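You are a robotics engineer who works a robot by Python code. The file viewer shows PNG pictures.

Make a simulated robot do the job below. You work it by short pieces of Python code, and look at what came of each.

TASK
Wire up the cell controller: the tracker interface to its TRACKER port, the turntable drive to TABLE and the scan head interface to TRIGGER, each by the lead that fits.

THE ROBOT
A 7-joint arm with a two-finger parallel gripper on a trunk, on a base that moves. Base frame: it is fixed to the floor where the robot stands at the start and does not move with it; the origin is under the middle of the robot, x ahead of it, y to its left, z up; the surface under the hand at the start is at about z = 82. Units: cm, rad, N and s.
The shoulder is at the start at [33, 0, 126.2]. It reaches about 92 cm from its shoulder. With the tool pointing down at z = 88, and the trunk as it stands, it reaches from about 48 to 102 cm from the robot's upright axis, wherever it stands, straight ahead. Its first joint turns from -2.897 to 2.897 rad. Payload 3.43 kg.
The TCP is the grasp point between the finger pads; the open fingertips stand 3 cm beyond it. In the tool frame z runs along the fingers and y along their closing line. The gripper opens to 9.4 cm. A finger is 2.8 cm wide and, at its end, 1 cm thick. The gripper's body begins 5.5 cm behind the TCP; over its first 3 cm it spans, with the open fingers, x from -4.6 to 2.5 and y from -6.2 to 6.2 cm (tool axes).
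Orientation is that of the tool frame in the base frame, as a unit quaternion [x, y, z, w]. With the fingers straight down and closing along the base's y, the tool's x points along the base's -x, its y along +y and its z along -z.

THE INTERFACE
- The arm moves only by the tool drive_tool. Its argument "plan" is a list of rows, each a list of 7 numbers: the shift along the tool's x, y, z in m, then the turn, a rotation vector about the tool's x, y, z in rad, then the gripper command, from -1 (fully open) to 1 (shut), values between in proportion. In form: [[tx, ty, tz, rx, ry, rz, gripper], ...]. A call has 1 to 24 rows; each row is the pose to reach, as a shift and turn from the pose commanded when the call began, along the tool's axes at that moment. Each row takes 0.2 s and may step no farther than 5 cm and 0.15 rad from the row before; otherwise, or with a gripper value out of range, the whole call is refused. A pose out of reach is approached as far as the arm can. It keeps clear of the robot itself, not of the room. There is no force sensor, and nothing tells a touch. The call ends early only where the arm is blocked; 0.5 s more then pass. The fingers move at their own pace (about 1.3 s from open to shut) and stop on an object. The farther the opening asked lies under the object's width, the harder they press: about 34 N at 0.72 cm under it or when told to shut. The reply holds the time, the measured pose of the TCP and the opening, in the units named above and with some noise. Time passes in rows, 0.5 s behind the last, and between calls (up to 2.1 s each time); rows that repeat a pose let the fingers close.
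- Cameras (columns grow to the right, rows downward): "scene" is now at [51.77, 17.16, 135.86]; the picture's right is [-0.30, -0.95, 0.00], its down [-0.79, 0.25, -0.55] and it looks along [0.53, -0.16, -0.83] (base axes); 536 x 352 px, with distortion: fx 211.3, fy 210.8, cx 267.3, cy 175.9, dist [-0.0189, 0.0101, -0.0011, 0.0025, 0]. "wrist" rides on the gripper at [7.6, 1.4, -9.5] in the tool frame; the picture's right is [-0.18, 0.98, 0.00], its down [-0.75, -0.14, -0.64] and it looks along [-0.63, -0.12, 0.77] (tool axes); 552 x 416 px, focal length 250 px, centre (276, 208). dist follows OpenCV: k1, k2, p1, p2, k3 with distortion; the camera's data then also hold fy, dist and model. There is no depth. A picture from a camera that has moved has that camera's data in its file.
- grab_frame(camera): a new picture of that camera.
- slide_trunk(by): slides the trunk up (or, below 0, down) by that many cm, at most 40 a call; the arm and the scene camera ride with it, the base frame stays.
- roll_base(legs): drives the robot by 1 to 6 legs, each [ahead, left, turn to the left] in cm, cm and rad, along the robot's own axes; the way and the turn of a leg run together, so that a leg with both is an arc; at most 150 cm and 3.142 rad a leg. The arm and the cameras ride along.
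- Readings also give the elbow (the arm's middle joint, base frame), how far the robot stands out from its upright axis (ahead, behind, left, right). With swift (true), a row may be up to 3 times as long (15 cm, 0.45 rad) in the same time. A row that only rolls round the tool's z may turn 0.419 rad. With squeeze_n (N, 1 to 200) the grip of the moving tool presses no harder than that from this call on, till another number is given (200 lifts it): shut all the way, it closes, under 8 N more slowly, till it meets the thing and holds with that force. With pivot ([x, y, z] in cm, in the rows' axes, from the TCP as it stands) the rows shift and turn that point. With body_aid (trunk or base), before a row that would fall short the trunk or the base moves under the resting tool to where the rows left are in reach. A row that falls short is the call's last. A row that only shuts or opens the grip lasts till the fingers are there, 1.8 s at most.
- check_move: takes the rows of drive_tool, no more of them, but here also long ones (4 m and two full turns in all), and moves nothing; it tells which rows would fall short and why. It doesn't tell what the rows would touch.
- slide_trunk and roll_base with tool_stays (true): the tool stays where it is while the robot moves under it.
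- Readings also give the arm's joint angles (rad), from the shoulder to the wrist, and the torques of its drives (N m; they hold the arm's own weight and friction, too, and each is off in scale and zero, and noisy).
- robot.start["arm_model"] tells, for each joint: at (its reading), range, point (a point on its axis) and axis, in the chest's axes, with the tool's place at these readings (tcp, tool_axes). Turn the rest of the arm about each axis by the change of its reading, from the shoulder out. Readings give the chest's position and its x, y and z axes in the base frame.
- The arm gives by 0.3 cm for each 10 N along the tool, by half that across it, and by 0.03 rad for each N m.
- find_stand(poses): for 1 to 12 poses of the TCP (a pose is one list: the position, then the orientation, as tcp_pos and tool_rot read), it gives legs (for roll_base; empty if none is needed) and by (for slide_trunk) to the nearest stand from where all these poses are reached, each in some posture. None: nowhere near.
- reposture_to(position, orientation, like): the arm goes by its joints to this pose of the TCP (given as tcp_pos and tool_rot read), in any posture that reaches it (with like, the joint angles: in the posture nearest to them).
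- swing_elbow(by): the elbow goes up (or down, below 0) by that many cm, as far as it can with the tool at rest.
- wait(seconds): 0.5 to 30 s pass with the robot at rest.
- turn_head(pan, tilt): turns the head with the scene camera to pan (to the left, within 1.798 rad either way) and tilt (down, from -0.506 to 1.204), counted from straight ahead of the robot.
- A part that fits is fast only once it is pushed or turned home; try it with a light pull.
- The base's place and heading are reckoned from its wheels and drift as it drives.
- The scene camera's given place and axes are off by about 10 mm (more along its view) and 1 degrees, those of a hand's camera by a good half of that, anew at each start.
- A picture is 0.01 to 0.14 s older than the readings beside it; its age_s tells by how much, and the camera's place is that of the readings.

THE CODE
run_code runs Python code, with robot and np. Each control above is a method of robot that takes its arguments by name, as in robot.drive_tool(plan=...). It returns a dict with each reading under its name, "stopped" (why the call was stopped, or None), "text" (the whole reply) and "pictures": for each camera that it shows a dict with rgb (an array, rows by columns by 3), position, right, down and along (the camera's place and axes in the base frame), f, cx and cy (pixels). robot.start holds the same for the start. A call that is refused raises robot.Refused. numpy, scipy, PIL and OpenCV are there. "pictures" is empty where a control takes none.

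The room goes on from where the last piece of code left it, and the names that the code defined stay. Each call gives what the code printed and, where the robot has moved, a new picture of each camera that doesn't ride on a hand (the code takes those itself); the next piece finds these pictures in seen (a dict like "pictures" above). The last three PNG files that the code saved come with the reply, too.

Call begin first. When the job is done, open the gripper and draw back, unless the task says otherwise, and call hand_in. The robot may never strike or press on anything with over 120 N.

Request:
begin()

```text
The code runs in /workdir/runs/start0.
t: 0.0
tcp_pos: [63.25, 16.88, 114.49]
tool_rot: [0.0, 1.0, 0.0, 0.0]
width: 9.39
joint angles: [-1.457, 1.388, 1.168, 2.1, -1.611, -2.011, -0.613]
joint torques: [-1.52, 19.41, -8.39, -1.53, -0.88, 0.07, 0.14]
elbow: [40.71, 36.11, 120.75]
trunk travel left (down, up): [-45.7, 15.3]
robot x, y, heading: [0.28, -0.33, 0.002]
stands out: [72.6, 45.0, 43.9, 29.0]
chest position: [32.93, 0.02, 126.11]
chest axes: [[1.0, 0.0, -0.0002], [0.0, 1.0, -0.0001], [0.0002, 0.0001, 1.0]]
head pan, tilt: [-0.302, 0.983]
at 0 s; pictures: scene
```

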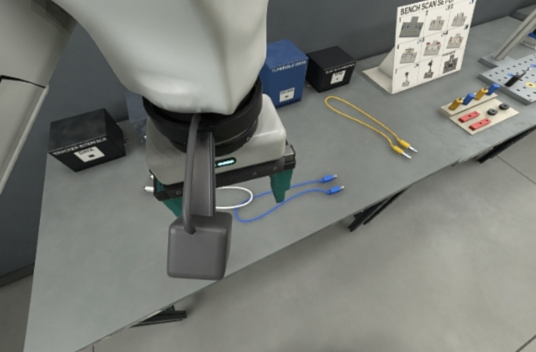

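```python
from PIL import Image
import json
print({k:v for k,v in robot.start.items() if k!='pictures'})
r=robot.grab_frame(camera='wrist')
print(r['text'])
p=r['pictures']['wrist']
print({k:v for k,v in p.items() if k!='rgb'})
Image.fromarray(p['rgb']).resize((1104,832),Image.LANCZOS).save('w.png')
s=robot.start['pictures']['scene']
print({k:v for k,v in s.items() if k!='rgb'})
Image.fromarray(s['rgb']).resize((1608,1056),Image.LANCZOS).save('s.png')
```

```text
{'stopped': None, 'text': 't: 0.0\ntcp_pos: [63.25, 16.88, 114.49]\ntool_rot: [0.0, 1.0, 0.0, 0.0]\nwidth: 9.39\njoint angles: [-1.457, 1.388, 1.168, 2.1, -1.611, -2.011, -0.613]\njoint torques: [-1.52, 19.41, -8.39, -1.53, -0.88, 0.07, 0.14]\nelbow: [40.71, 36.11, 120.75]\ntrunk travel left (down, up): [-45.7, 15.3]\nrobot x, y, heading: [0.28, -0.33, 0.002]\nstands out: [72.6, 45.0, 43.9, 29.0]\nchest position: [32.93, 0.02, 126.11]\nchest axes: [[1.0, 0.0, -0.0002], [0.0, 1.0, -0.0001], [0.0002, 0.0001, 1.0]]\nhead pan, tilt: [-0.302, 0.983]', 't': 0.0, 'tcp_pos': [63.25, 16.88, 114.49], 'tool_rot': [0.0, 1.0, 0.0, 0.0], 'width': 9.39, 'joint angles': [-1.457, 1.388, 1.168, 2.1, -1.611, -2.011, -0.613], 'joint torques': [-1.52, 19.41, -8.39, -1.53, -0.88, 0.07, 0.14], 'elbow': [40.71, 36.11, 120.75], 'trunk travel left (down, up)': [-45.7, 15.3], 'robot x, y, heading': [0.28, -0.33, 0.002], 'stands out': [72.6, 45.0, 43.9, 29.0], 'chest position': [32.93, 0.02, 126.11], 'chest axes': [[1.0, 0.0, -0.0002], [0.0, 1.0, -0.0001], [0.0002, 0.0001, 1.0]], 'head pan, tilt': [-0.302, 0.983], 'arm_model': {'at': [-1.45752, 1.38701, 1.1678, 2.09911, -1.61111, -2.0101, -0.61313], 'range': [[-2.86234, 2.86234], [-1.15192, 2.16421], [-2.56563, 2.56563], [0.03491, 2.56563], [-2.86234, 2.86234], [-2.00713, 2.00713], [-3.00197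, 3.00197]], 'point': [[-0.02, -0.02, 10.03], [-0.02, -0.02, 0.03], [1.22, 10.86, -2.01], [7.56, 36.1, -5.3], [17.46, 33.72, -0.69], [30.31, 16.79, 8.82], [30.31, 16.79, 1.82]], 'axis': [[0.0002, 0.0001, -1.0], [0.9936, -0.113, 0.0001], [0.1111, 0.9769, -0.1827], [0.3709, -0.2113, -0.9043], [0.7403, -0.5207, 0.4253], [-0.5752, -0.818, -0.0002], [0.0001, 0.0001, -1.0]], 'slides': [False, False, False, False, False, False, False], 'tcp': [30.31, 16.79, -11.68], 'tool_axes': [[-1.0, -0.0002, -0.0001], [-0.0002, 1.0, 0.0001], [0.0001, 0.0001, -1.0]]}}
taken
{'position': array([ 55.77,  18.22, 124.  ]), 'right': array([1.844e-01, 9.828e-01, 2.000e-04]), 'down': array([ 0.7542, -0.1418,  0.6412]), 'along': array([ 0.6302, -0.1181, -0.7674]), 'f': 249.5, 'cx': 276.0, 'cy': 208.0, 'age_s': 0.02}
{'position': array([ 51.77,  17.16, 135.86]), 'right': array([-2.969e-01, -9.549e-01,  2.000e-04]), 'down': array([-0.7947,  0.247 , -0.5545]), 'along': array([ 0.5294, -0.1648, -0.8322]), 'f': 211.3, 'cx': 267.3, 'cy': 175.9, 'fy': 210.8, 'dist': array([-0.0189,  0.0101, -0.0011,  0.0025,  0.    ]), 'model': 'radial', 'age_s': 0.015}
at 0 s; pictures: w.png, s.png
```

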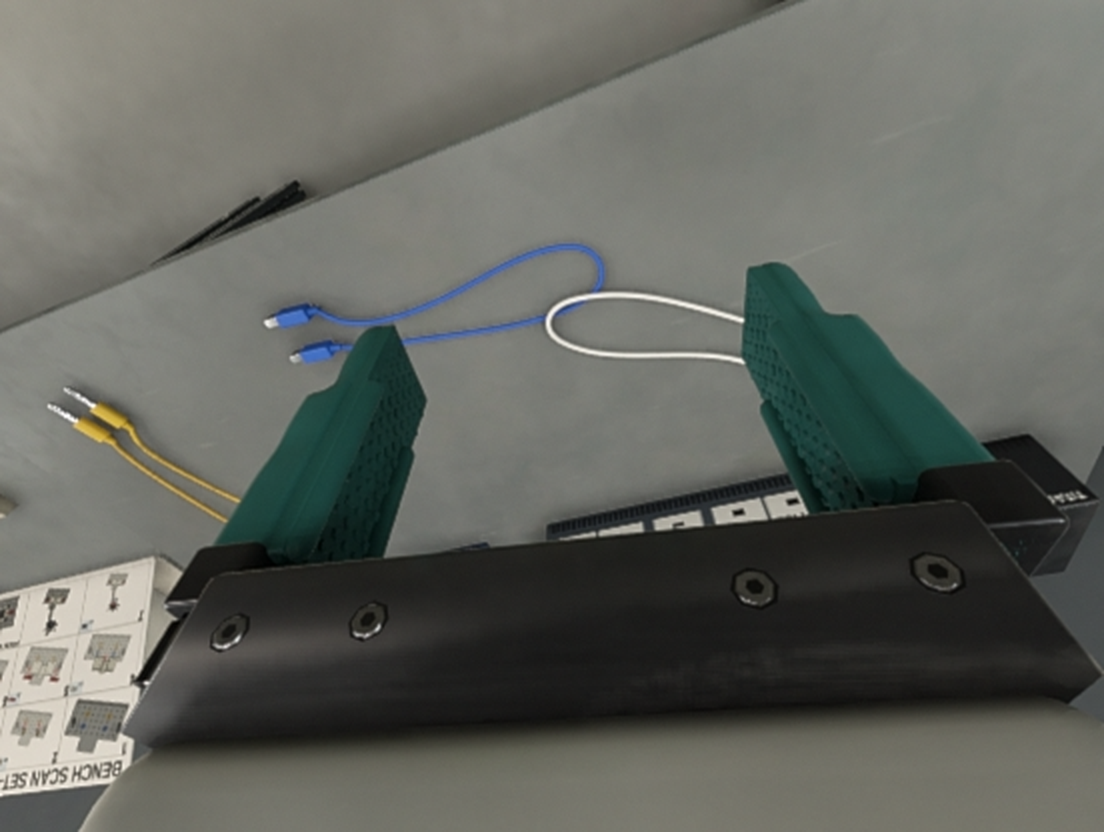

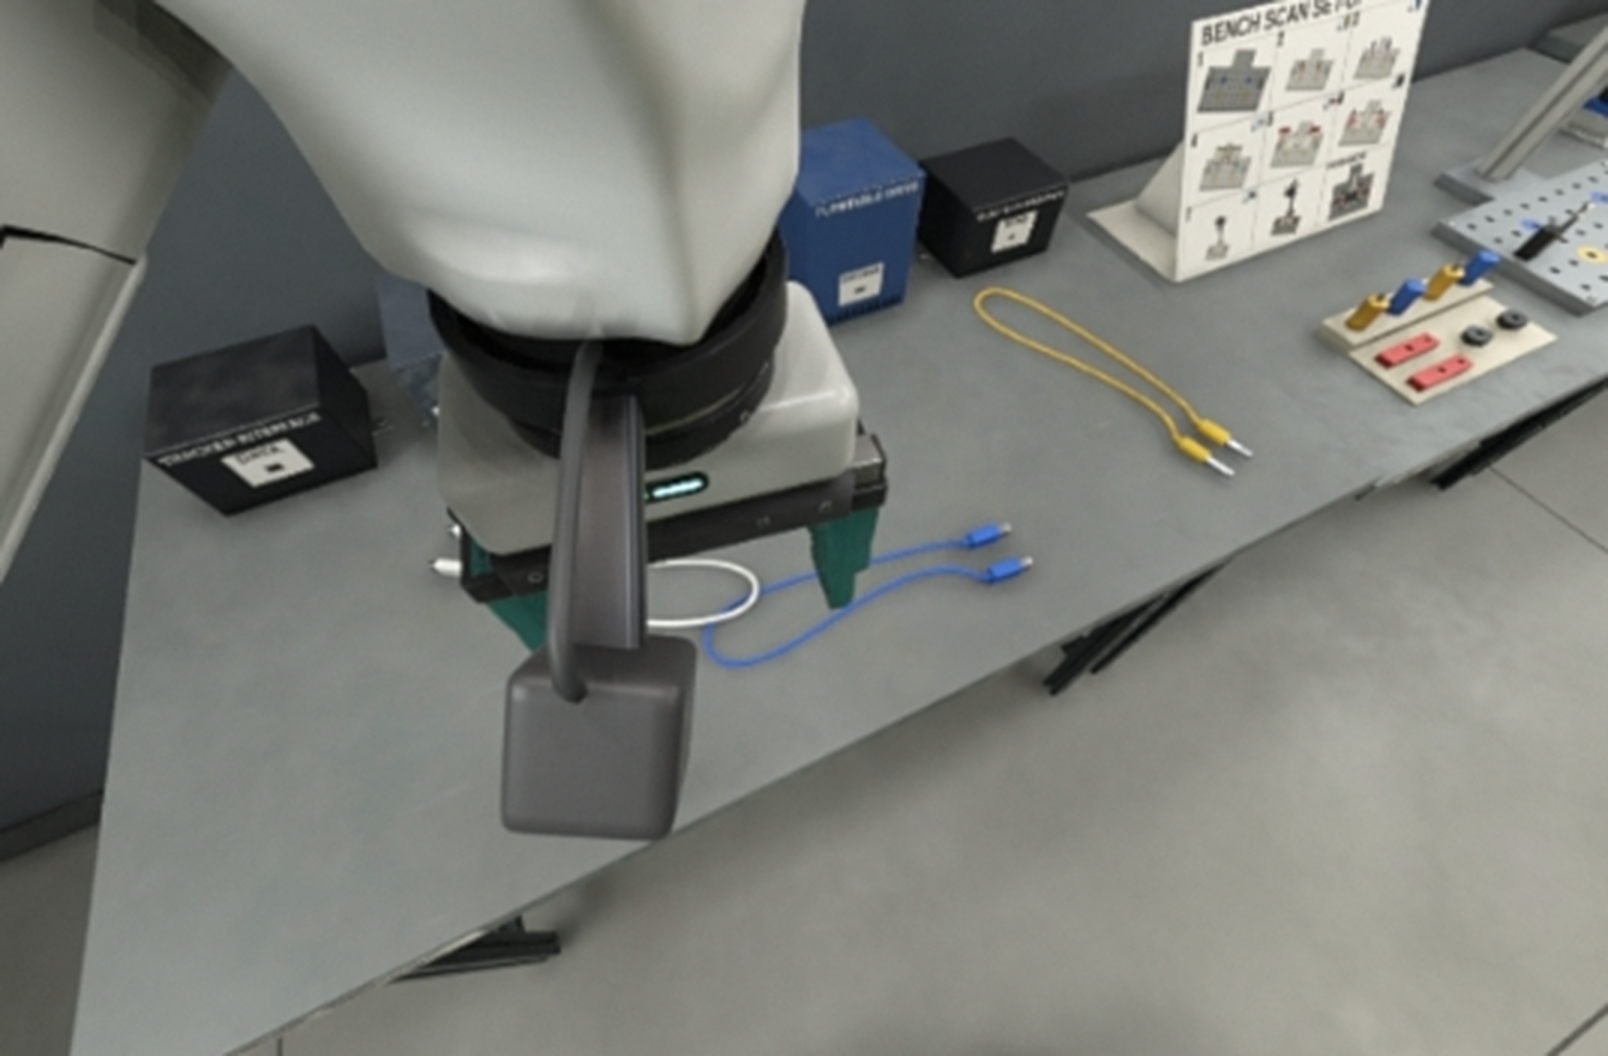

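```python
import cv2, time
from scipy.spatial.transform import Rotation as Rot, Slerp
np.set_printoptions(precision=3,suppress=True,linewidth=160)
class S: pass
st=S()
st.p=np.array(robot.start['tcp_pos'],float); st.R=Rot.from_quat(robot.start['tool_rot']); st.g=-1.0
st.last=robot.start
def upd(r):
    st.last=r
    return r
def meas():
    return np.array(st.last['tcp_pos'],float), Rot.from_quat(st.last['tool_rot'])
def brief(r):
    print('t',r.get('t'),'tcp',r.get('tcp_pos'),'q',r.get('tool_rot'),'w',r.get('width'),'stopped',r.get('stopped'))
    print('  j',r.get('joint angles'),'tq',r.get('joint torques'),'elbow',r.get('elbow'))
def rows_to(p1,R1,g=None,step=4.0,rstep=0.13,p0=None,R0=None,hold=0):
    p0=st.p if p0 is None else p0; R0=st.R if R0 is None else R0
    g=st.g if g is None else g
    d=R0.inv().apply(np.array(p1,float)-p0); rv=(R0.inv()*R1).as_rotvec()
    n=max(1,int(np.ceil(max(np.linalg.norm(d)/step,np.linalg.norm(rv)/rstep))))
    rows=[list(d*k/n/100)+list(rv*k/n)+[g] for k in range(1,n+1)]
    rows+= [rows[-1]]*hold
    return [[float(x) for x in r] for r in rows]
def save(img,name,sc=2,crop=None):
    if isinstance(img,dict): img=img['rgb']
    if crop is not None:
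        img=img[max(0,int(crop[1])):int(crop[3]),max(0,int(crop[0])):int(crop[2])]
    im=Image.fromarray(np.ascontiguousarray(img))
    im.resize((int(im.width*sc),int(im.height*sc)),Image.BICUBIC).save(name)
def grab(cam):
    r=robot.grab_frame(camera=cam); return r['pictures'][cam]
def ray(c,u,v):
    if 'dist' in c:
        K=np.array([[c['f'],0,c['cx']],[0,c['fy'],c['cy']],[0,0,1]])
        x,y=cv2.undistortPoints(np.array([[[u,v]]],float),K,np.array(c['dist']))[0,0]
    else:
        x,y=(u-c['cx'])/c['f'],(v-c['cy'])/c['f']
    d=c['right']*x+c['down']*y+c['along']
    return np.array(c['position'],float),d/np.linalg.norm(d)
def onz(c,u,v,z):
    o,d=ray(c,u,v); return o+d*(z-o[2])/d[2]
def proj(c,P):
    P=np.atleast_2d(np.array(P,float))-c['position']
    X=np.stack([P@c['right'],P@c['down'],P@c['along']],1)
    if 'dist' in c:
        K=np.array([[c['f'],0,c['cx']],[0,c['fy'],c['cy']],[0,0,1]])
        return cv2.projectPoints(X,np.zeros(3),np.zeros(3),K,np.array(c['dist']))[0][:,0]
    return np.stack([c['cx']+c['f']*X[:,0]/X[:,2],c['cy']+c['f']*X[:,1]/X[:,2]],1)
s0=robot.start['pictures']['scene']; w0=p
for nm,(u,v) in dict(blue1=(987,535),blue2=(1005,570),y1=(1212,432),y2=(1192,450),wh=(447,567),trk_bl=(228,514),trk_br=(376,468),drive_br=(903,303),scan_bl=(957,276),scan_br=(1046,248),edge1=(400,975),edge2=(1230,555),edge3=(1600,375),ledge=(80,1000),ledge2=(150,370)).items():
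    print(nm,onz(s0,u/3,v/3,82))
print(robot.check_move(plan=rows_to([58,-20,118],st.R))['text'])
print(robot.check_move(plan=rows_to([55,50,118],st.R))['text'])
```

```text
blue1 [ 79.613 -11.137  82.   ]
blue2 [ 75.378 -10.973  82.   ]
y1 [ 84.691 -41.914  82.   ]
y2 [ 83.075 -38.06   82.   ]
wh [91.96  41.411 82.   ]
trk_bl [105.527  63.638  82.   ]
trk_br [107.482  48.994  82.   ]
drive_br [116.623 -17.165  82.   ]
scan_bl [119.918 -26.605  82.   ]
scan_br [122.214 -41.796  82.   ]
edge1 [58.346 44.675 82.   ]
edge2 [ 70.245 -33.147  82.   ]
edge3 [ 78.55  -92.111  82.   ]
ledge [63.482 65.443 82.   ]
ledge2 [132.549  77.071  82.   ]
every row is in reach
every row is in reach
at 0 s; pictures: scene
```

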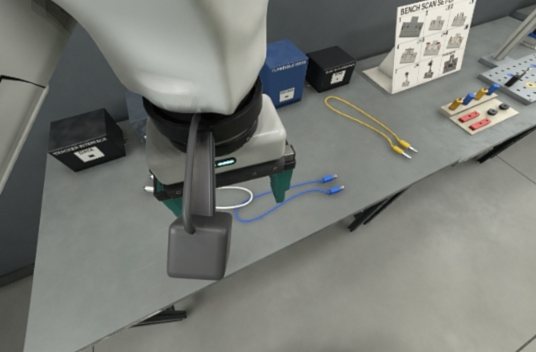

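```python
def go(p1,R1=None,g=None,step=4.0,rstep=0.13,hold=0,quiet=False,**kw):
    R1=st.R if R1 is None else R1
    p1=np.array(p1,float)
    if g is not None: st.g=g
    p0,R0=st.p.copy(),st.R
    d=p1-p0; rv=(R0.inv()*R1).as_rotvec()
    n=max(1,int(np.ceil(max(np.linalg.norm(d)/step,np.linalg.norm(rv)/rstep))))
    way=[(p0+d*k/n,R0*Rot.from_rotvec(rv*k/n)) for k in range(1,n+1)]
    way+= [way[-1]]*hold
    return follow(way,quiet=quiet,**kw)
def follow(way,quiet=False,**kw):
    r=None
    while way:
        chunk,way=way[:24],way[24:]
        rows=[[float(x) for x in list(st.R.inv().apply(p-st.p)/100)+list((st.R.inv()*R).as_rotvec())+[st.g]] for p,R in chunk]
        r=upd(robot.drive_tool(plan=rows,**kw))
        st.p,st.R=chunk[-1][0].copy(),chunk[-1][1]
        if r['stopped']:
            print('STOPPED',r['text']); st.p,st.R=meas(); break
    if not quiet: brief(r)
    return r
r=go([55,52,116])
print(r['text']); print(r['pictures'].keys())
r=upd(robot.turn_head(pan=0.0,tilt=0.8))
s1=grab('scene'); save(s1,'s.png',3)
print({k:v for k,v in s1.items() if k!='rgb'})
```

```text
t 2.5 tcp [55.11, 51.91, 116.35] q [0.001, 1.0, -0.001, 0.001] w 9.39 stopped None
  j [-1.845, 1.686, 1.426, 1.246, -1.639, -1.745, 0.586] tq [-1.84, 25.31, -9.33, -1.63, -0.79, 0.2, 0.06] elbow [26.85, 36.52, 130.81]
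t: 2.5
tcp_pos: [55.11, 51.91, 116.35]
tool_rot: [0.001, 1.0, -0.001, 0.001]
width: 9.39
joint angles: [-1.845, 1.686, 1.426, 1.246, -1.639, -1.745, 0.586]
joint torques: [-1.84, 25.31, -9.33, -1.63, -0.79, 0.2, 0.06]
elbow: [26.85, 36.52, 130.81]
joints allow a turn about the tool's z of: [2.269, -3.491]
trunk travel left (down, up): [-45.7, 15.3]
robot x, y, heading: [0.28, -0.33, 0.002]
stands out: [60.0, 45.0, 62.4, 29.0]
chest position: [33.04, 0.05, 126.11]
chest axes: [[1.0, -0.0001, -0.0001], [0.0001, 1.0, -0.0001], [0.0001, 0.0001, 1.0]]
head pan, tilt: [-0.302, 0.983]
dict_keys([])
{'position': array([ 53.34,  19.52, 137.3 ]), 'right': array([ 0., -1.,  0.]), 'down': array([-0.716, -0.   , -0.698]), 'along': array([ 0.698,  0.   , -0.716]), 'f': 211.3, 'cx': 267.3, 'cy': 175.9, 'fy': 210.8, 'dist': array([-0.019,  0.01 , -0.001,  0.003,  0.   ]), 'model': 'radial', 'age_s': 0.027}
at 4 s; pictures: scene, s.png
```

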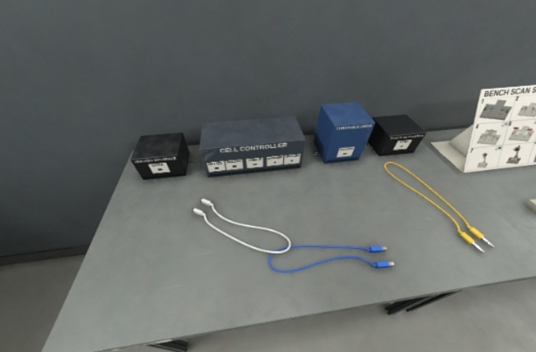

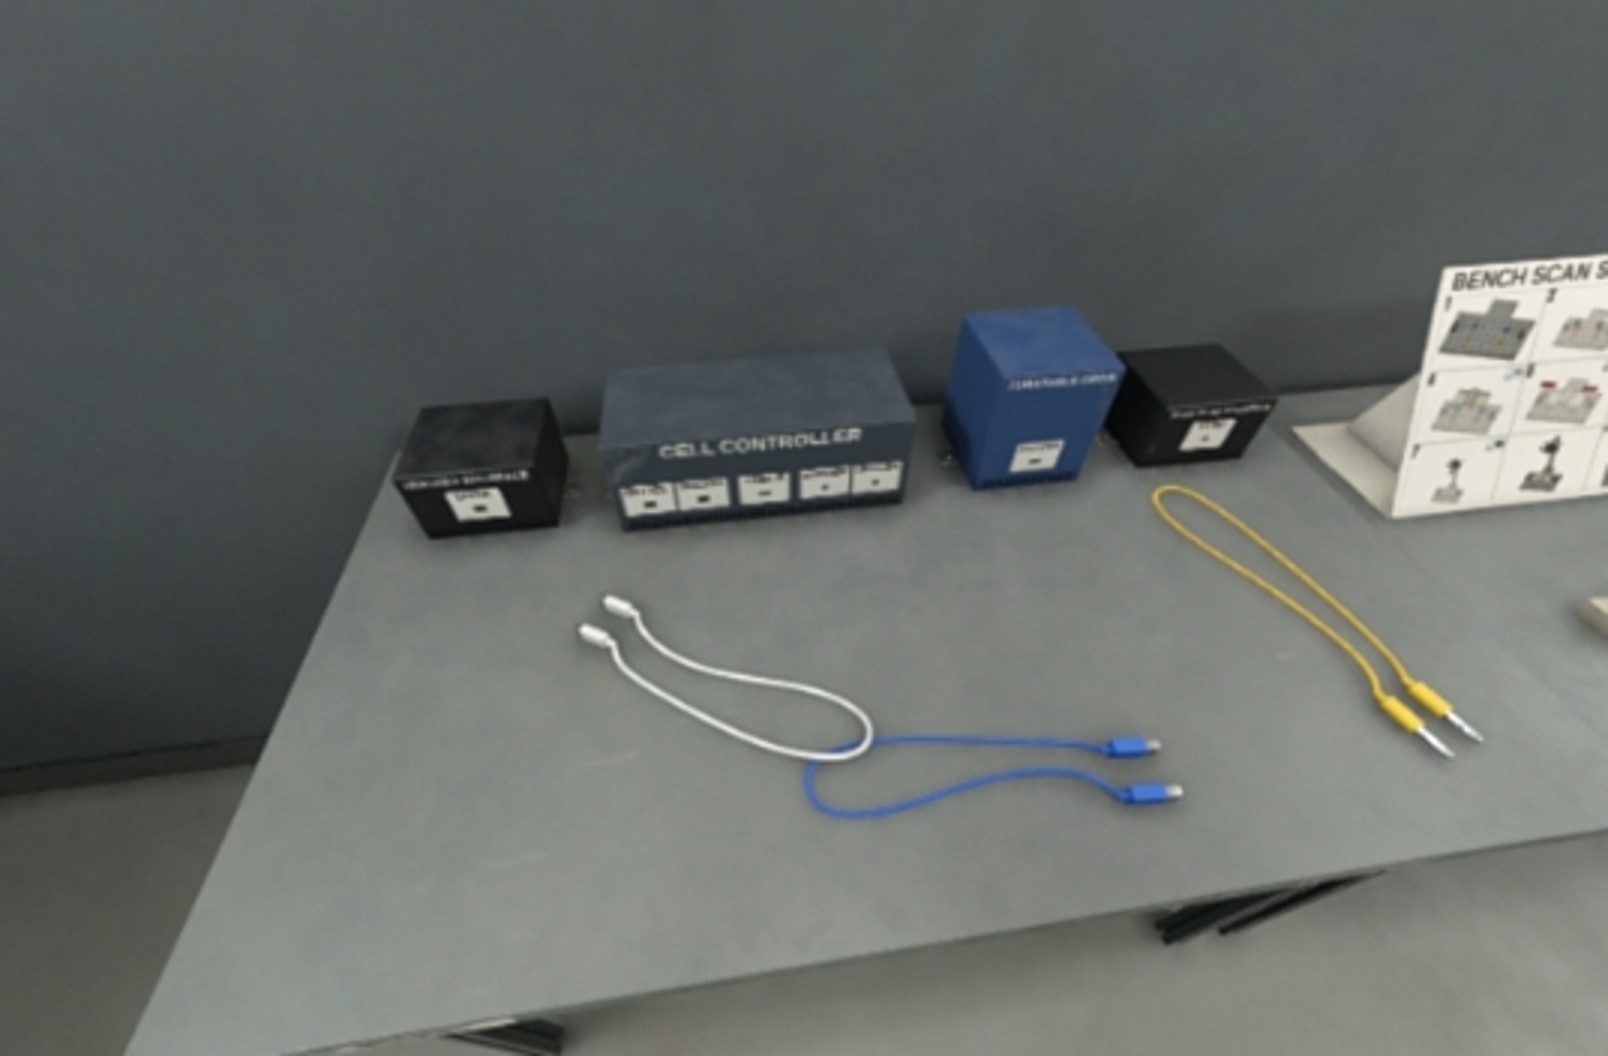

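```python
for nm,(u,v) in dict(blue1=(1128,746),blue2=(1147,793),y1=(1430,697),y2=(1401,713),wh1=(618,606),wh2=(593,635),trk_bl=(430,538),trk_br=(558,526),c_bl=(624,530),c_br=(902,502),drive_bl=(973,490),drive_br=(1078,481),scan_bl=(1138,466),scan_br=(1240,459),edge1=(300,1050),edge2=(1000,930),edge3=(1600,828),ledge=(130,1050),ledge2=(385,470)).items():
    print(nm,onz(s1,u/3,v/3,82))
r=upd(robot.turn_head(pan=0.0,tilt=1.2))
s2=grab('scene'); save(s2,'s.png',2)
r=upd(robot.turn_head(pan=-1.2,tilt=1.1))
s3=grab('scene'); save(s3,'s2.png',2)
r=upd(robot.turn_head(pan=0.0,tilt=0.8))
```

```text
blue1 [ 79.299 -10.231  82.   ]
blue2 [ 75.01  -10.352  82.   ]
y1 [ 84.225 -41.168  82.   ]
y2 [ 82.536 -37.278  82.   ]
wh1 [95.276 39.601 82.   ]
wh2 [91.463 41.471 82.   ]
trk_bl [105.439  64.554  82.   ]
trk_br [107.506  49.488  82.   ]
c_bl [106.836  41.207  82.   ]
c_br [111.816   6.848  82.   ]
drive_bl [114.079  -2.577  82.   ]
drive_br [115.837 -16.704  82.   ]
scan_bl [118.888 -25.733  82.   ]
scan_br [120.366 -40.242  82.   ]
edge1 [57.483 53.749 82.   ]
edge2 [64.705  4.622 82.   ]
edge3 [ 72.261 -46.476  82.   ]
ledge [57.607 65.199 82.   ]
ledge2 [118.065  75.943  82.   ]
at 9 s; pictures: scene, s.png, s2.png
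```

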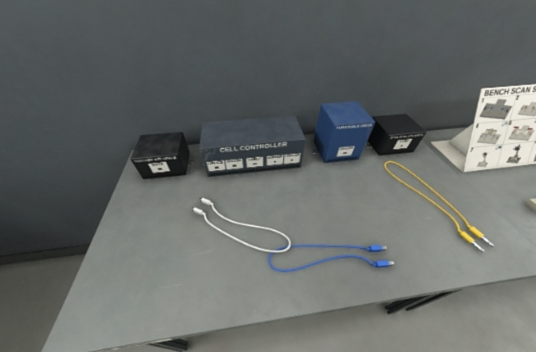

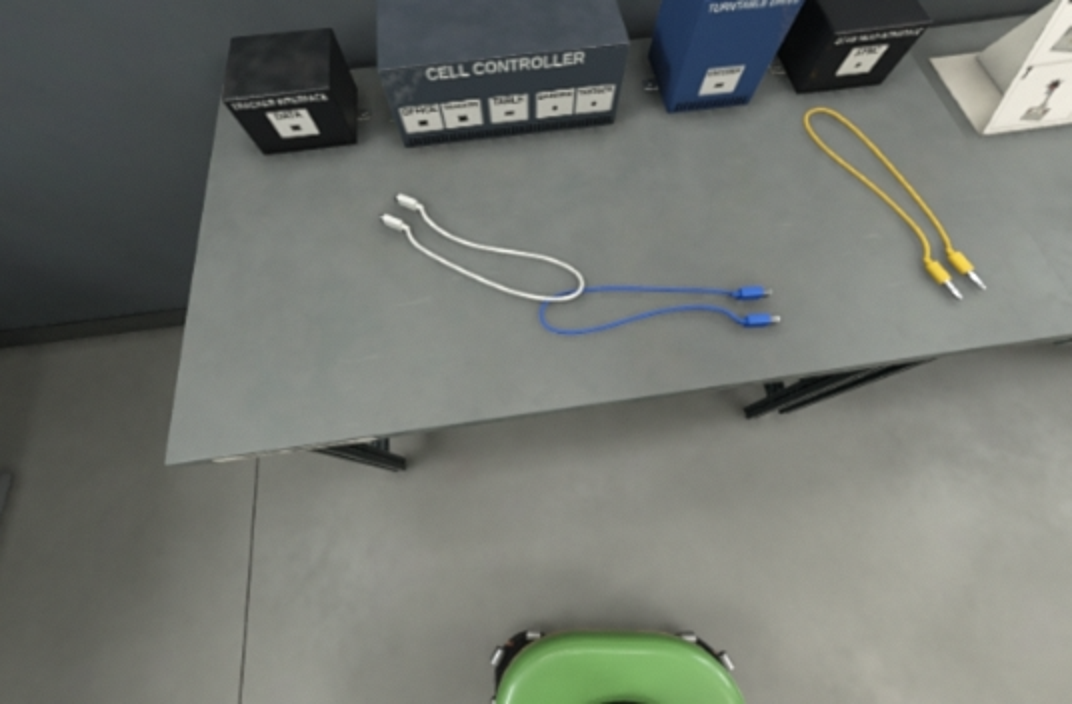

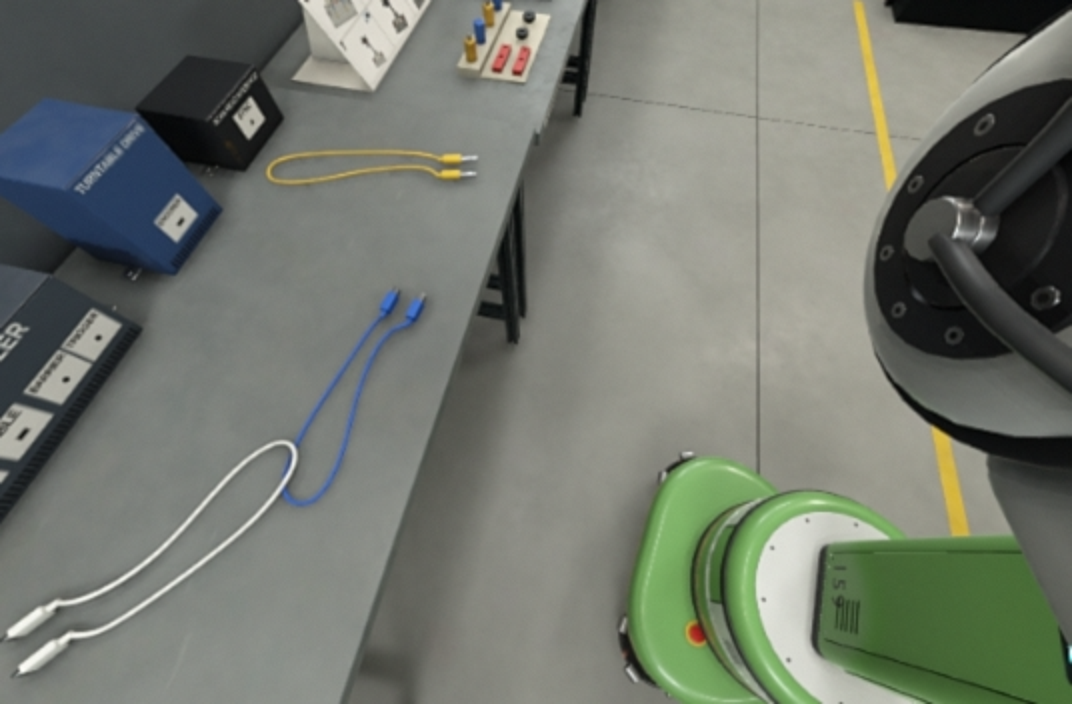

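```python
print('base front',onz(s2,620/2,632/2,25),onz(s2,620/2,632/2,10),'legs',onz(s2,405/2,468/2,0),onz(s2,748/2,415/2,0))
def sync():
    st.p,st.R=meas()
r=upd(robot.roll_base(legs=[[0,0,0.141],[18,0,0]]))
print(r['text']); sync()
am=robot.start['arm_model']
AT=np.array(am['at']); RNG=np.array(am['range']); PT=np.array(am['point']); AX=np.array(am['axis']); AX/=np.linalg.norm(AX,axis=1)[:,None]
def fk(q,chest=None):
    R=np.eye(3); t=np.zeros(3); pts=[];axs=[]
    for i in range(7):
        pts.append(R@PT[i]+t); axs.append(R@AX[i])
        Ri=Rot.from_rotvec(AX[i]*(q[i]-AT[i])).as_matrix()
        t=R@(PT[i]-Ri@PT[i])+t; R=R@Ri
    p=R@np.array(am['tcp'])+t; Rt=R@np.array(am['tool_axes']).T
    pts=np.array(pts);axs=np.array(axs)
    if chest is None: chest=(np.array(st.last['chest position']),np.array(st.last['chest axes']).T)
    c,C=chest
    return C@p+c, C@Rt, pts@C.T+c, axs@C.T
a=fk(np.array(r['joint angles'])); print(a[0],Rot.from_matrix(a[1]).as_quat()); print(a[2])
R0=Rot.from_quat([0,1,0,0])
YB=0.143
def ori(yaw,pitch=0,roll=0):
    return Rot.from_euler('z',yaw)*Rot.from_euler('x',roll)*Rot.from_euler('y',-pitch)*R0
def B(x,y,z): return Rot.from_euler('z',YB).apply([x,y,z])
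def toB(p): return Rot.from_euler('z',-YB).apply(p)
s1b=grab('scene'); save(s1b,'s.png',3)
```

```text
base front [25.975  0.676 25.   ] [22.627 -1.913 10.   ] legs [63.82  59.614  0.   ] [ 80.563 -49.241   0.   ]
t: 11.0
tcp_pos: [64.54, 61.66, 116.28]
tool_rot: [-0.071, 0.997, 0.0, -0.001]
width: 9.39
joint angles: [-1.847, 1.688, 1.428, 1.25, -1.637, -1.744, 0.581]
joint torques: [-1.68, 25.54, -10.11, -2.39, -0.91, 0.11, 0.12]
elbow: [38.49, 42.37, 130.94]
trunk travel left (down, up): [-45.6, 15.4]
robot x, y, heading: [16.94, 2.57, 0.144]
stands out: [60.1, 44.9, 62.3, 30.8]
chest position: [50.11, 7.08, 126.13]
chest axes: [[0.9899, 0.1416, -0.0005], [-0.1416, 0.9899, -0.0002], [0.0004, 0.0003, 1.0]]
head pan, tilt: [0.0, 0.801]
[ 64.541  61.609 116.375] [-0.072  0.997 -0.    -0.001]
[[ 50.097   7.06  136.16 ]
 [ 50.094   7.057 126.16 ]
 [ 45.602  17.167 127.457]
 [ 38.546  42.177 131.026]
 [ 43.798  51.83  133.067]
 [ 64.58   61.615 136.875]
 [ 64.567  61.613 129.875]]
at 11 s; pictures: scene, s.png
```

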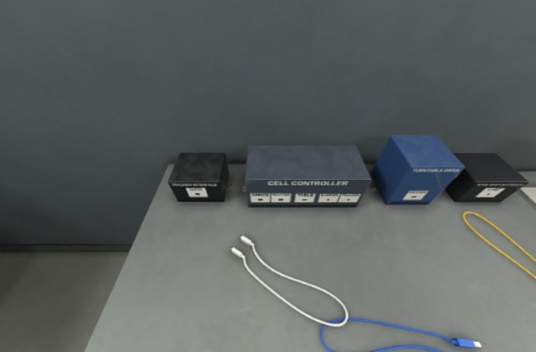

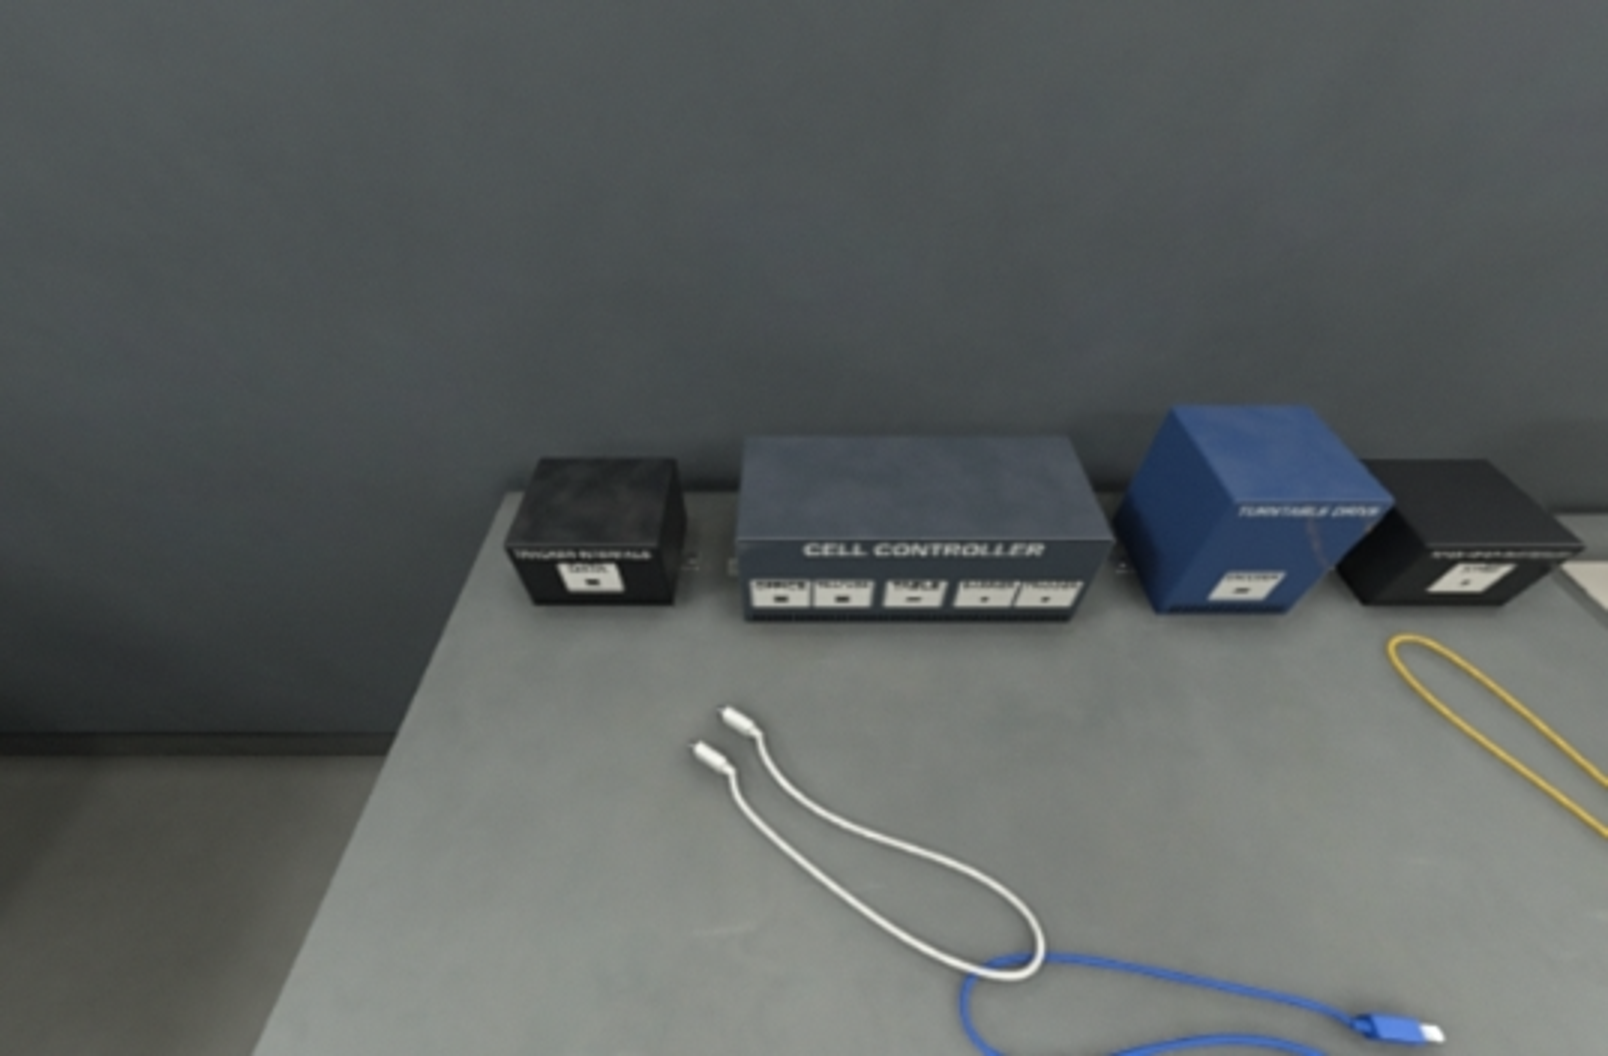

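```python
PIT=np.radians(30)
print(robot.check_move(plan=rows_to(B(85,25,108),ori(YB,PIT)))['text'])
r=go(B(85,25,108),ori(YB,PIT))
r=go(B(97,15,96),ori(YB,PIT))
print(toB(meas()[0]))
LOG=[]
def wshot(tag='',n=1):
    r=robot.grab_frame(camera='wrist'); c=dict(r['pictures']['wrist'])
    if n>1:
        ims=[c['rgb'].astype(np.float32)]; cs=[c]
        for k in range(n-1):
            c2=robot.grab_frame(camera='wrist')['pictures']['wrist']; ims.append(c2['rgb'].astype(np.float32)); cs.append(c2)
        c['rgb']=np.clip(np.mean(ims,0)+.5,0,255).astype(np.uint8)
        c['all']=[{k:x[k] for k in('position','right','down','along')} for x in cs]
        for k in('position','right','down','along'): c[k]=np.mean([x[k] for x in cs],0)
    c['tcp'],c['R']=meas(); c['cmd']=(st.p.copy(),st.R); c['tag']=tag; c['w']=st.last['width']
    LOG.append(c); return c
def savew(c,name,sc=2,crop=None):
    # upright picture: rotated by 180 deg
    img=c['rgb']
    if crop is not None: img=img[max(0,int(crop[1])):int(crop[3]),max(0,int(crop[0])):int(crop[2])]
    save(img[::-1,::-1],name,sc)
c=wshot('ctl',4); savew(c,'w.png',2.5)
print(c['all'])
```

```text
every row is in reach
t 13.1 tcp [80.51, 37.1, 107.86] q [-0.069, 0.963, 0.02, 0.259] w 9.39 stopped None
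  j [-1.845, 1.386, 1.417, 2.129, -1.351, -1.292, -0.269] tq [-1.77, 17.51, -9.65, -1.11, -0.85, 0.84, 0.16] elbow [38.44, 42.06, 119.39]
t 14.6 tcp [93.46, 28.59, 95.92] q [-0.07, 0.963, 0.02, 0.258] w 9.39 stopped None
  j [-1.428, 1.208, 1.58, 1.97, -0.962, -1.25, -0.552] tq [-1.29, 19.08, -9.39, 2.32, -0.65, 0.77, 0.16] elbow [53.89, 41.61, 112.39]
[96.58  14.979 95.92 ]
[{'position': array([ 82.25,  28.43, 100.19]), 'right': array([0.014, 0.995, 0.095]), 'down': array([ 0.348, -0.094,  0.933]), 'along': array([ 0.937,  0.02 , -0.348])}, {'position': array([ 82.25,  28.43, 100.19]), 'right': array([0.014, 0.995, 0.095]), 'down': array([ 0.348, -0.094,  0.933]), 'along': array([ 0.937,  0.02 , -0.348])}, {'position': array([ 82.25,  28.43, 100.19]), 'right': array([0.014, 0.995, 0.095]), 'down': array([ 0.348, -0.094,  0.933]), 'along': array([ 0.937,  0.02 , -0.348])}, {'position': array([ 82.25,  28.43, 100.19]), 'right': array([0.014, 0.995, 0.095]), 'down': array([ 0.348, -0.094,  0.933]), 'along': array([ 0.937,  0.02 , -0.348])}]
at 15 s; pictures: scene, w.png
```

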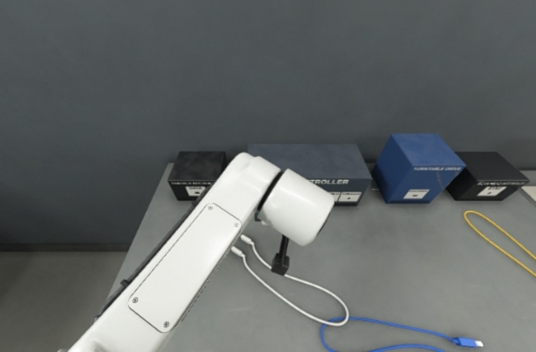

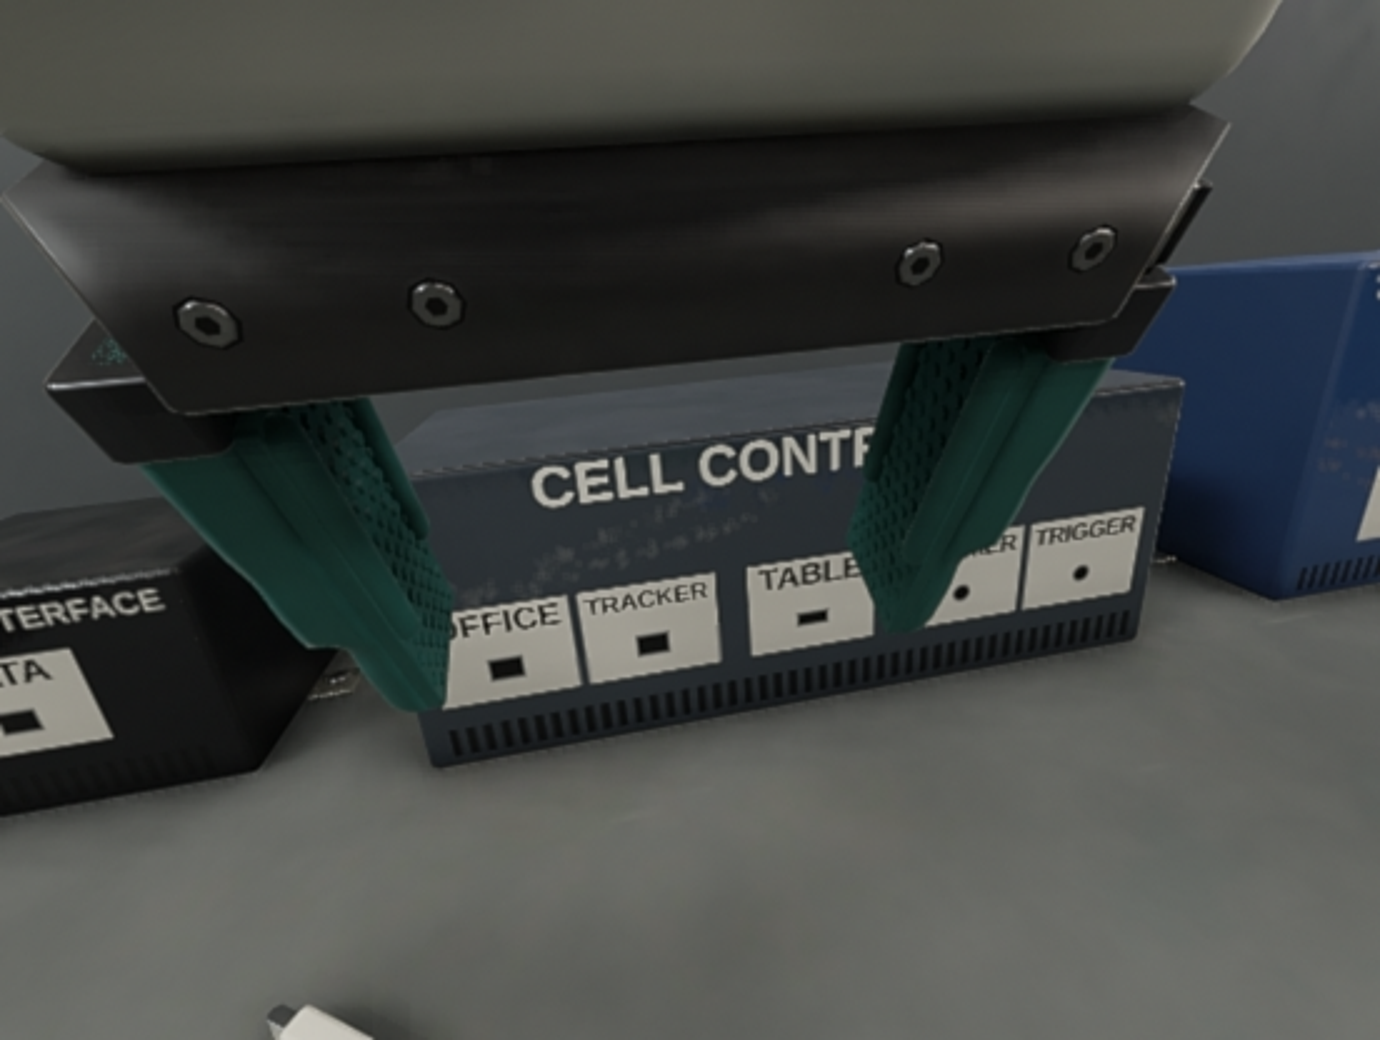

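```python
D=[]
t0=time.time()
for k in range(8):
    r=upd(robot.wait(seconds=0.5)); c=grab('wrist')
    M=np.stack([c['right'],c['down'],c['along']],1)
    Rm=Rot.from_quat(r['tool_rot'])
    print(r['tcp_pos'],r['tool_rot'],c['position'],Rm.inv().apply(c['position']-r['tcp_pos']),(Rm.inv()*Rot.from_matrix(M)).as_rotvec(),np.round(c['along'],4).tolist(),r['joint torques'])
print(time.time()-t0)
a=grab('wrist')['rgb'].astype(float); b=grab('wrist')['rgb'].astype(float); print((a-b).std())
```

```text
[93.45, 28.58, 95.95] [-0.069, 0.963, 0.018, 0.258] [ 82.23  28.43 100.21] [ 7.507  1.444 -9.253] [-0.511 -0.606  1.677] [0.9375, 0.019, -0.3473] [-2.07, 19.12, -9.69, 2.08, -0.7, 0.69, 0.15]
[93.44, 28.59, 95.96] [-0.069, 0.963, 0.019, 0.258] [ 82.23  28.44 100.21] [ 7.503  1.457 -9.238] [-0.509 -0.608  1.676] [0.9375, 0.019, -0.3474] [-1.29, 18.67, -8.83, 1.87, -0.66, 0.6, 0.18]
[93.44, 28.59, 95.96] [-0.069, 0.963, 0.019, 0.258] [ 82.23  28.44 100.21] [ 7.503  1.457 -9.238] [-0.509 -0.608  1.676] [0.9374, 0.019, -0.3475] [-1.49, 18.4, -9.72, 1.88, -0.62, 0.71, 0.1]
[93.44, 28.59, 95.95] [-0.069, 0.963, 0.018, 0.258] [ 82.23  28.44 100.21] [ 7.498  1.443 -9.248] [-0.51  -0.606  1.677] [0.9375, 0.019, -0.3475] [-1.36, 18.47, -9.38, 1.9, -0.64, 0.65, 0.24]
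[93.44, 28.59, 95.95] [-0.069, 0.963, 0.018, 0.258] [ 82.23  28.44 100.21] [ 7.498  1.443 -9.248] [-0.51  -0.606  1.677] [0.9375, 0.019, -0.3474] [-1.34, 18.41, -9.89, 2.02, -0.73, 0.64, 0.1]
[93.44, 28.59, 95.95] [-0.069, 0.963, 0.018, 0.258] [ 82.23  28.44 100.21] [ 7.498  1.443 -9.248] [-0.51  -0.606  1.677] [0.9374, 0.019, -0.3475] [-1.52, 17.87, -9.88, 1.93, -0.64, 0.69, 0.1]
[93.44, 28.59, 95.95] [-0.069, 0.963, 0.018, 0.258] [ 82.23  28.44 100.21] [ 7.498  1.443 -9.248] [-0.51  -0.606  1.677] [0.9374, 0.019, -0.3475] [-1.66, 18.13, -8.86, 1.86, -0.59, 0.65, 0.09]
[93.44, 28.59, 95.95] [-0.069, 0.963, 0.018, 0.258] [ 82.23  28.44 100.21] [ 7.498  1.443 -9.248] [-0.51  -0.606  1.677] [0.9375, 0.019, -0.3475] [-1.11, 18.23, -10.15, 2.4, -0.67, 0.66, 0.23]
11.387289762496948
3.1171194661007866
at 19 s; pictures: scene
```

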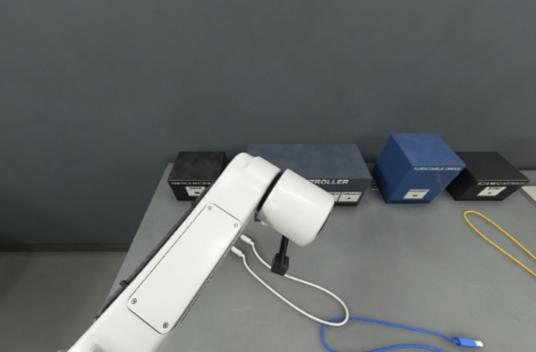

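```python
c=LOG[-1]
def up2raw(u,v,sc): return 551-((u+.5)/sc-.5), 415-((v+.5)/sc-.5)
for uv in [(433,767),(1135,640),(260,768),(1280,598)]:
    print(toB(onz(c,*up2raw(*uv,2.5),82)))
def shot(tag,n=3,settle=0.5):
    if settle: upd(robot.wait(seconds=settle))
    c=wshot(tag,n); c['q']=np.array(st.last['joint angles']); c['chest']=(np.array(st.last['chest position']),np.array(st.last['chest axes']).T)
    c['base']=st.last['robot x, y, heading']
    return c
CAL=[]
poses=[((97,15,96),0,30,0),((100,8,95),0,30,0),((102,16,93),0,30,0),((102,2,93),0,30,0),((98,8,98),0,15,0),((98,8,95),0,42,0),
       ((99,14,96),-25,30,0),((99,4,96),25,30,0),((99,8,97),0,30,18),((99,8,97),0,30,-18),((92,8,97),0,32,0)]
for P,yw,pt,rl in poses:
    go(B(*P),ori(YB+np.radians(yw),np.radians(pt),np.radians(rl)),quiet=True)
    c=shot('cal',2); CAL.append(c)
    f=fk(c['q'],c['chest'])
    print(toB(c['tcp'])-P, c['R'].inv().apply(c['position']-c['tcp']), c['R'].inv().apply(f[0]-c['tcp']), (st.R.inv()*c['R']).as_rotvec())
def mosaic(ims,name,cols=3,sc=1):
    h=max(i.shape[0] for i in ims);w=max(i.shape[1] for i in ims)
    rows=(len(ims)+cols-1)//cols
    M=np.zeros((rows*h,cols*w,3),np.uint8)
    for k,i in enumerate(ims): M[(k//cols)*h:(k//cols)*h+i.shape[0],(k%cols)*w:(k%cols)*w+i.shape[1]]=i
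    save(M,name,sc)
mosaic([c['rgb'][::-1,::-1] for c in CAL],'m.png',3)
```

```text
[108.475  25.641  82.   ]
[108.399  -7.61   82.   ]
[110.527  33.553  82.   ]
[109.623 -17.137  82.   ]
[-0.439 -0.018 -0.05 ] [ 7.498  1.443 -9.248] [-0.04  -0.078 -0.09 ] [ 0.001  0.    -0.   ]
[-0.347  0.04  -0.14 ] [ 7.552  1.514 -9.523] [-0.11  -0.035 -0.015] [-0.001 -0.002 -0.002]
[-0.066  0.027  0.04 ] [ 7.656  1.576 -9.51 ] [-0.082  0.196 -0.134] [-0.005 -0.002  0.001]
[-0.054 -0.069 -0.15 ] [ 7.593  1.456 -9.43 ] [-0.049 -0.073  0.054] [-0.003 -0.002 -0.001]
[ 0.107 -0.313 -0.1  ] [ 7.542  1.398 -9.366] [-0.062 -0.138  0.002] [-0.002 -0.002 -0.004]
[-0.019  0.008  0.08 ] [ 7.615  1.455 -9.312] [ 0.083 -0.082  0.057] [-0.005 -0.003 -0.001]
[ 0.152 -0.179  0.01 ] [ 7.654  1.621 -9.553] [ 0.056  0.03  -0.159] [-0.006 -0.001  0.001]
[-0.152 -0.006 -0.18 ] [ 7.372  1.35  -9.33 ] [-0.049 -0.001  0.082] [ 0.005 -0.003  0.001]
[-0.03   0.068 -0.05 ] [ 7.573  1.505 -9.605] [0.018 0.016 0.041] [0.003 0.    0.003]
[ 0.062 -0.137  0.01 ] [ 7.423  1.613 -9.508] [-0.104  0.002 -0.146] [ 0.001  0.002 -0.001]
[-0.072 -0.141 -0.01 ] [ 7.616  1.405 -9.51 ] [ 0.054 -0.086 -0.055] [-0.001 -0.002 -0.003]
at 36 s; pictures: scene, m.png
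```

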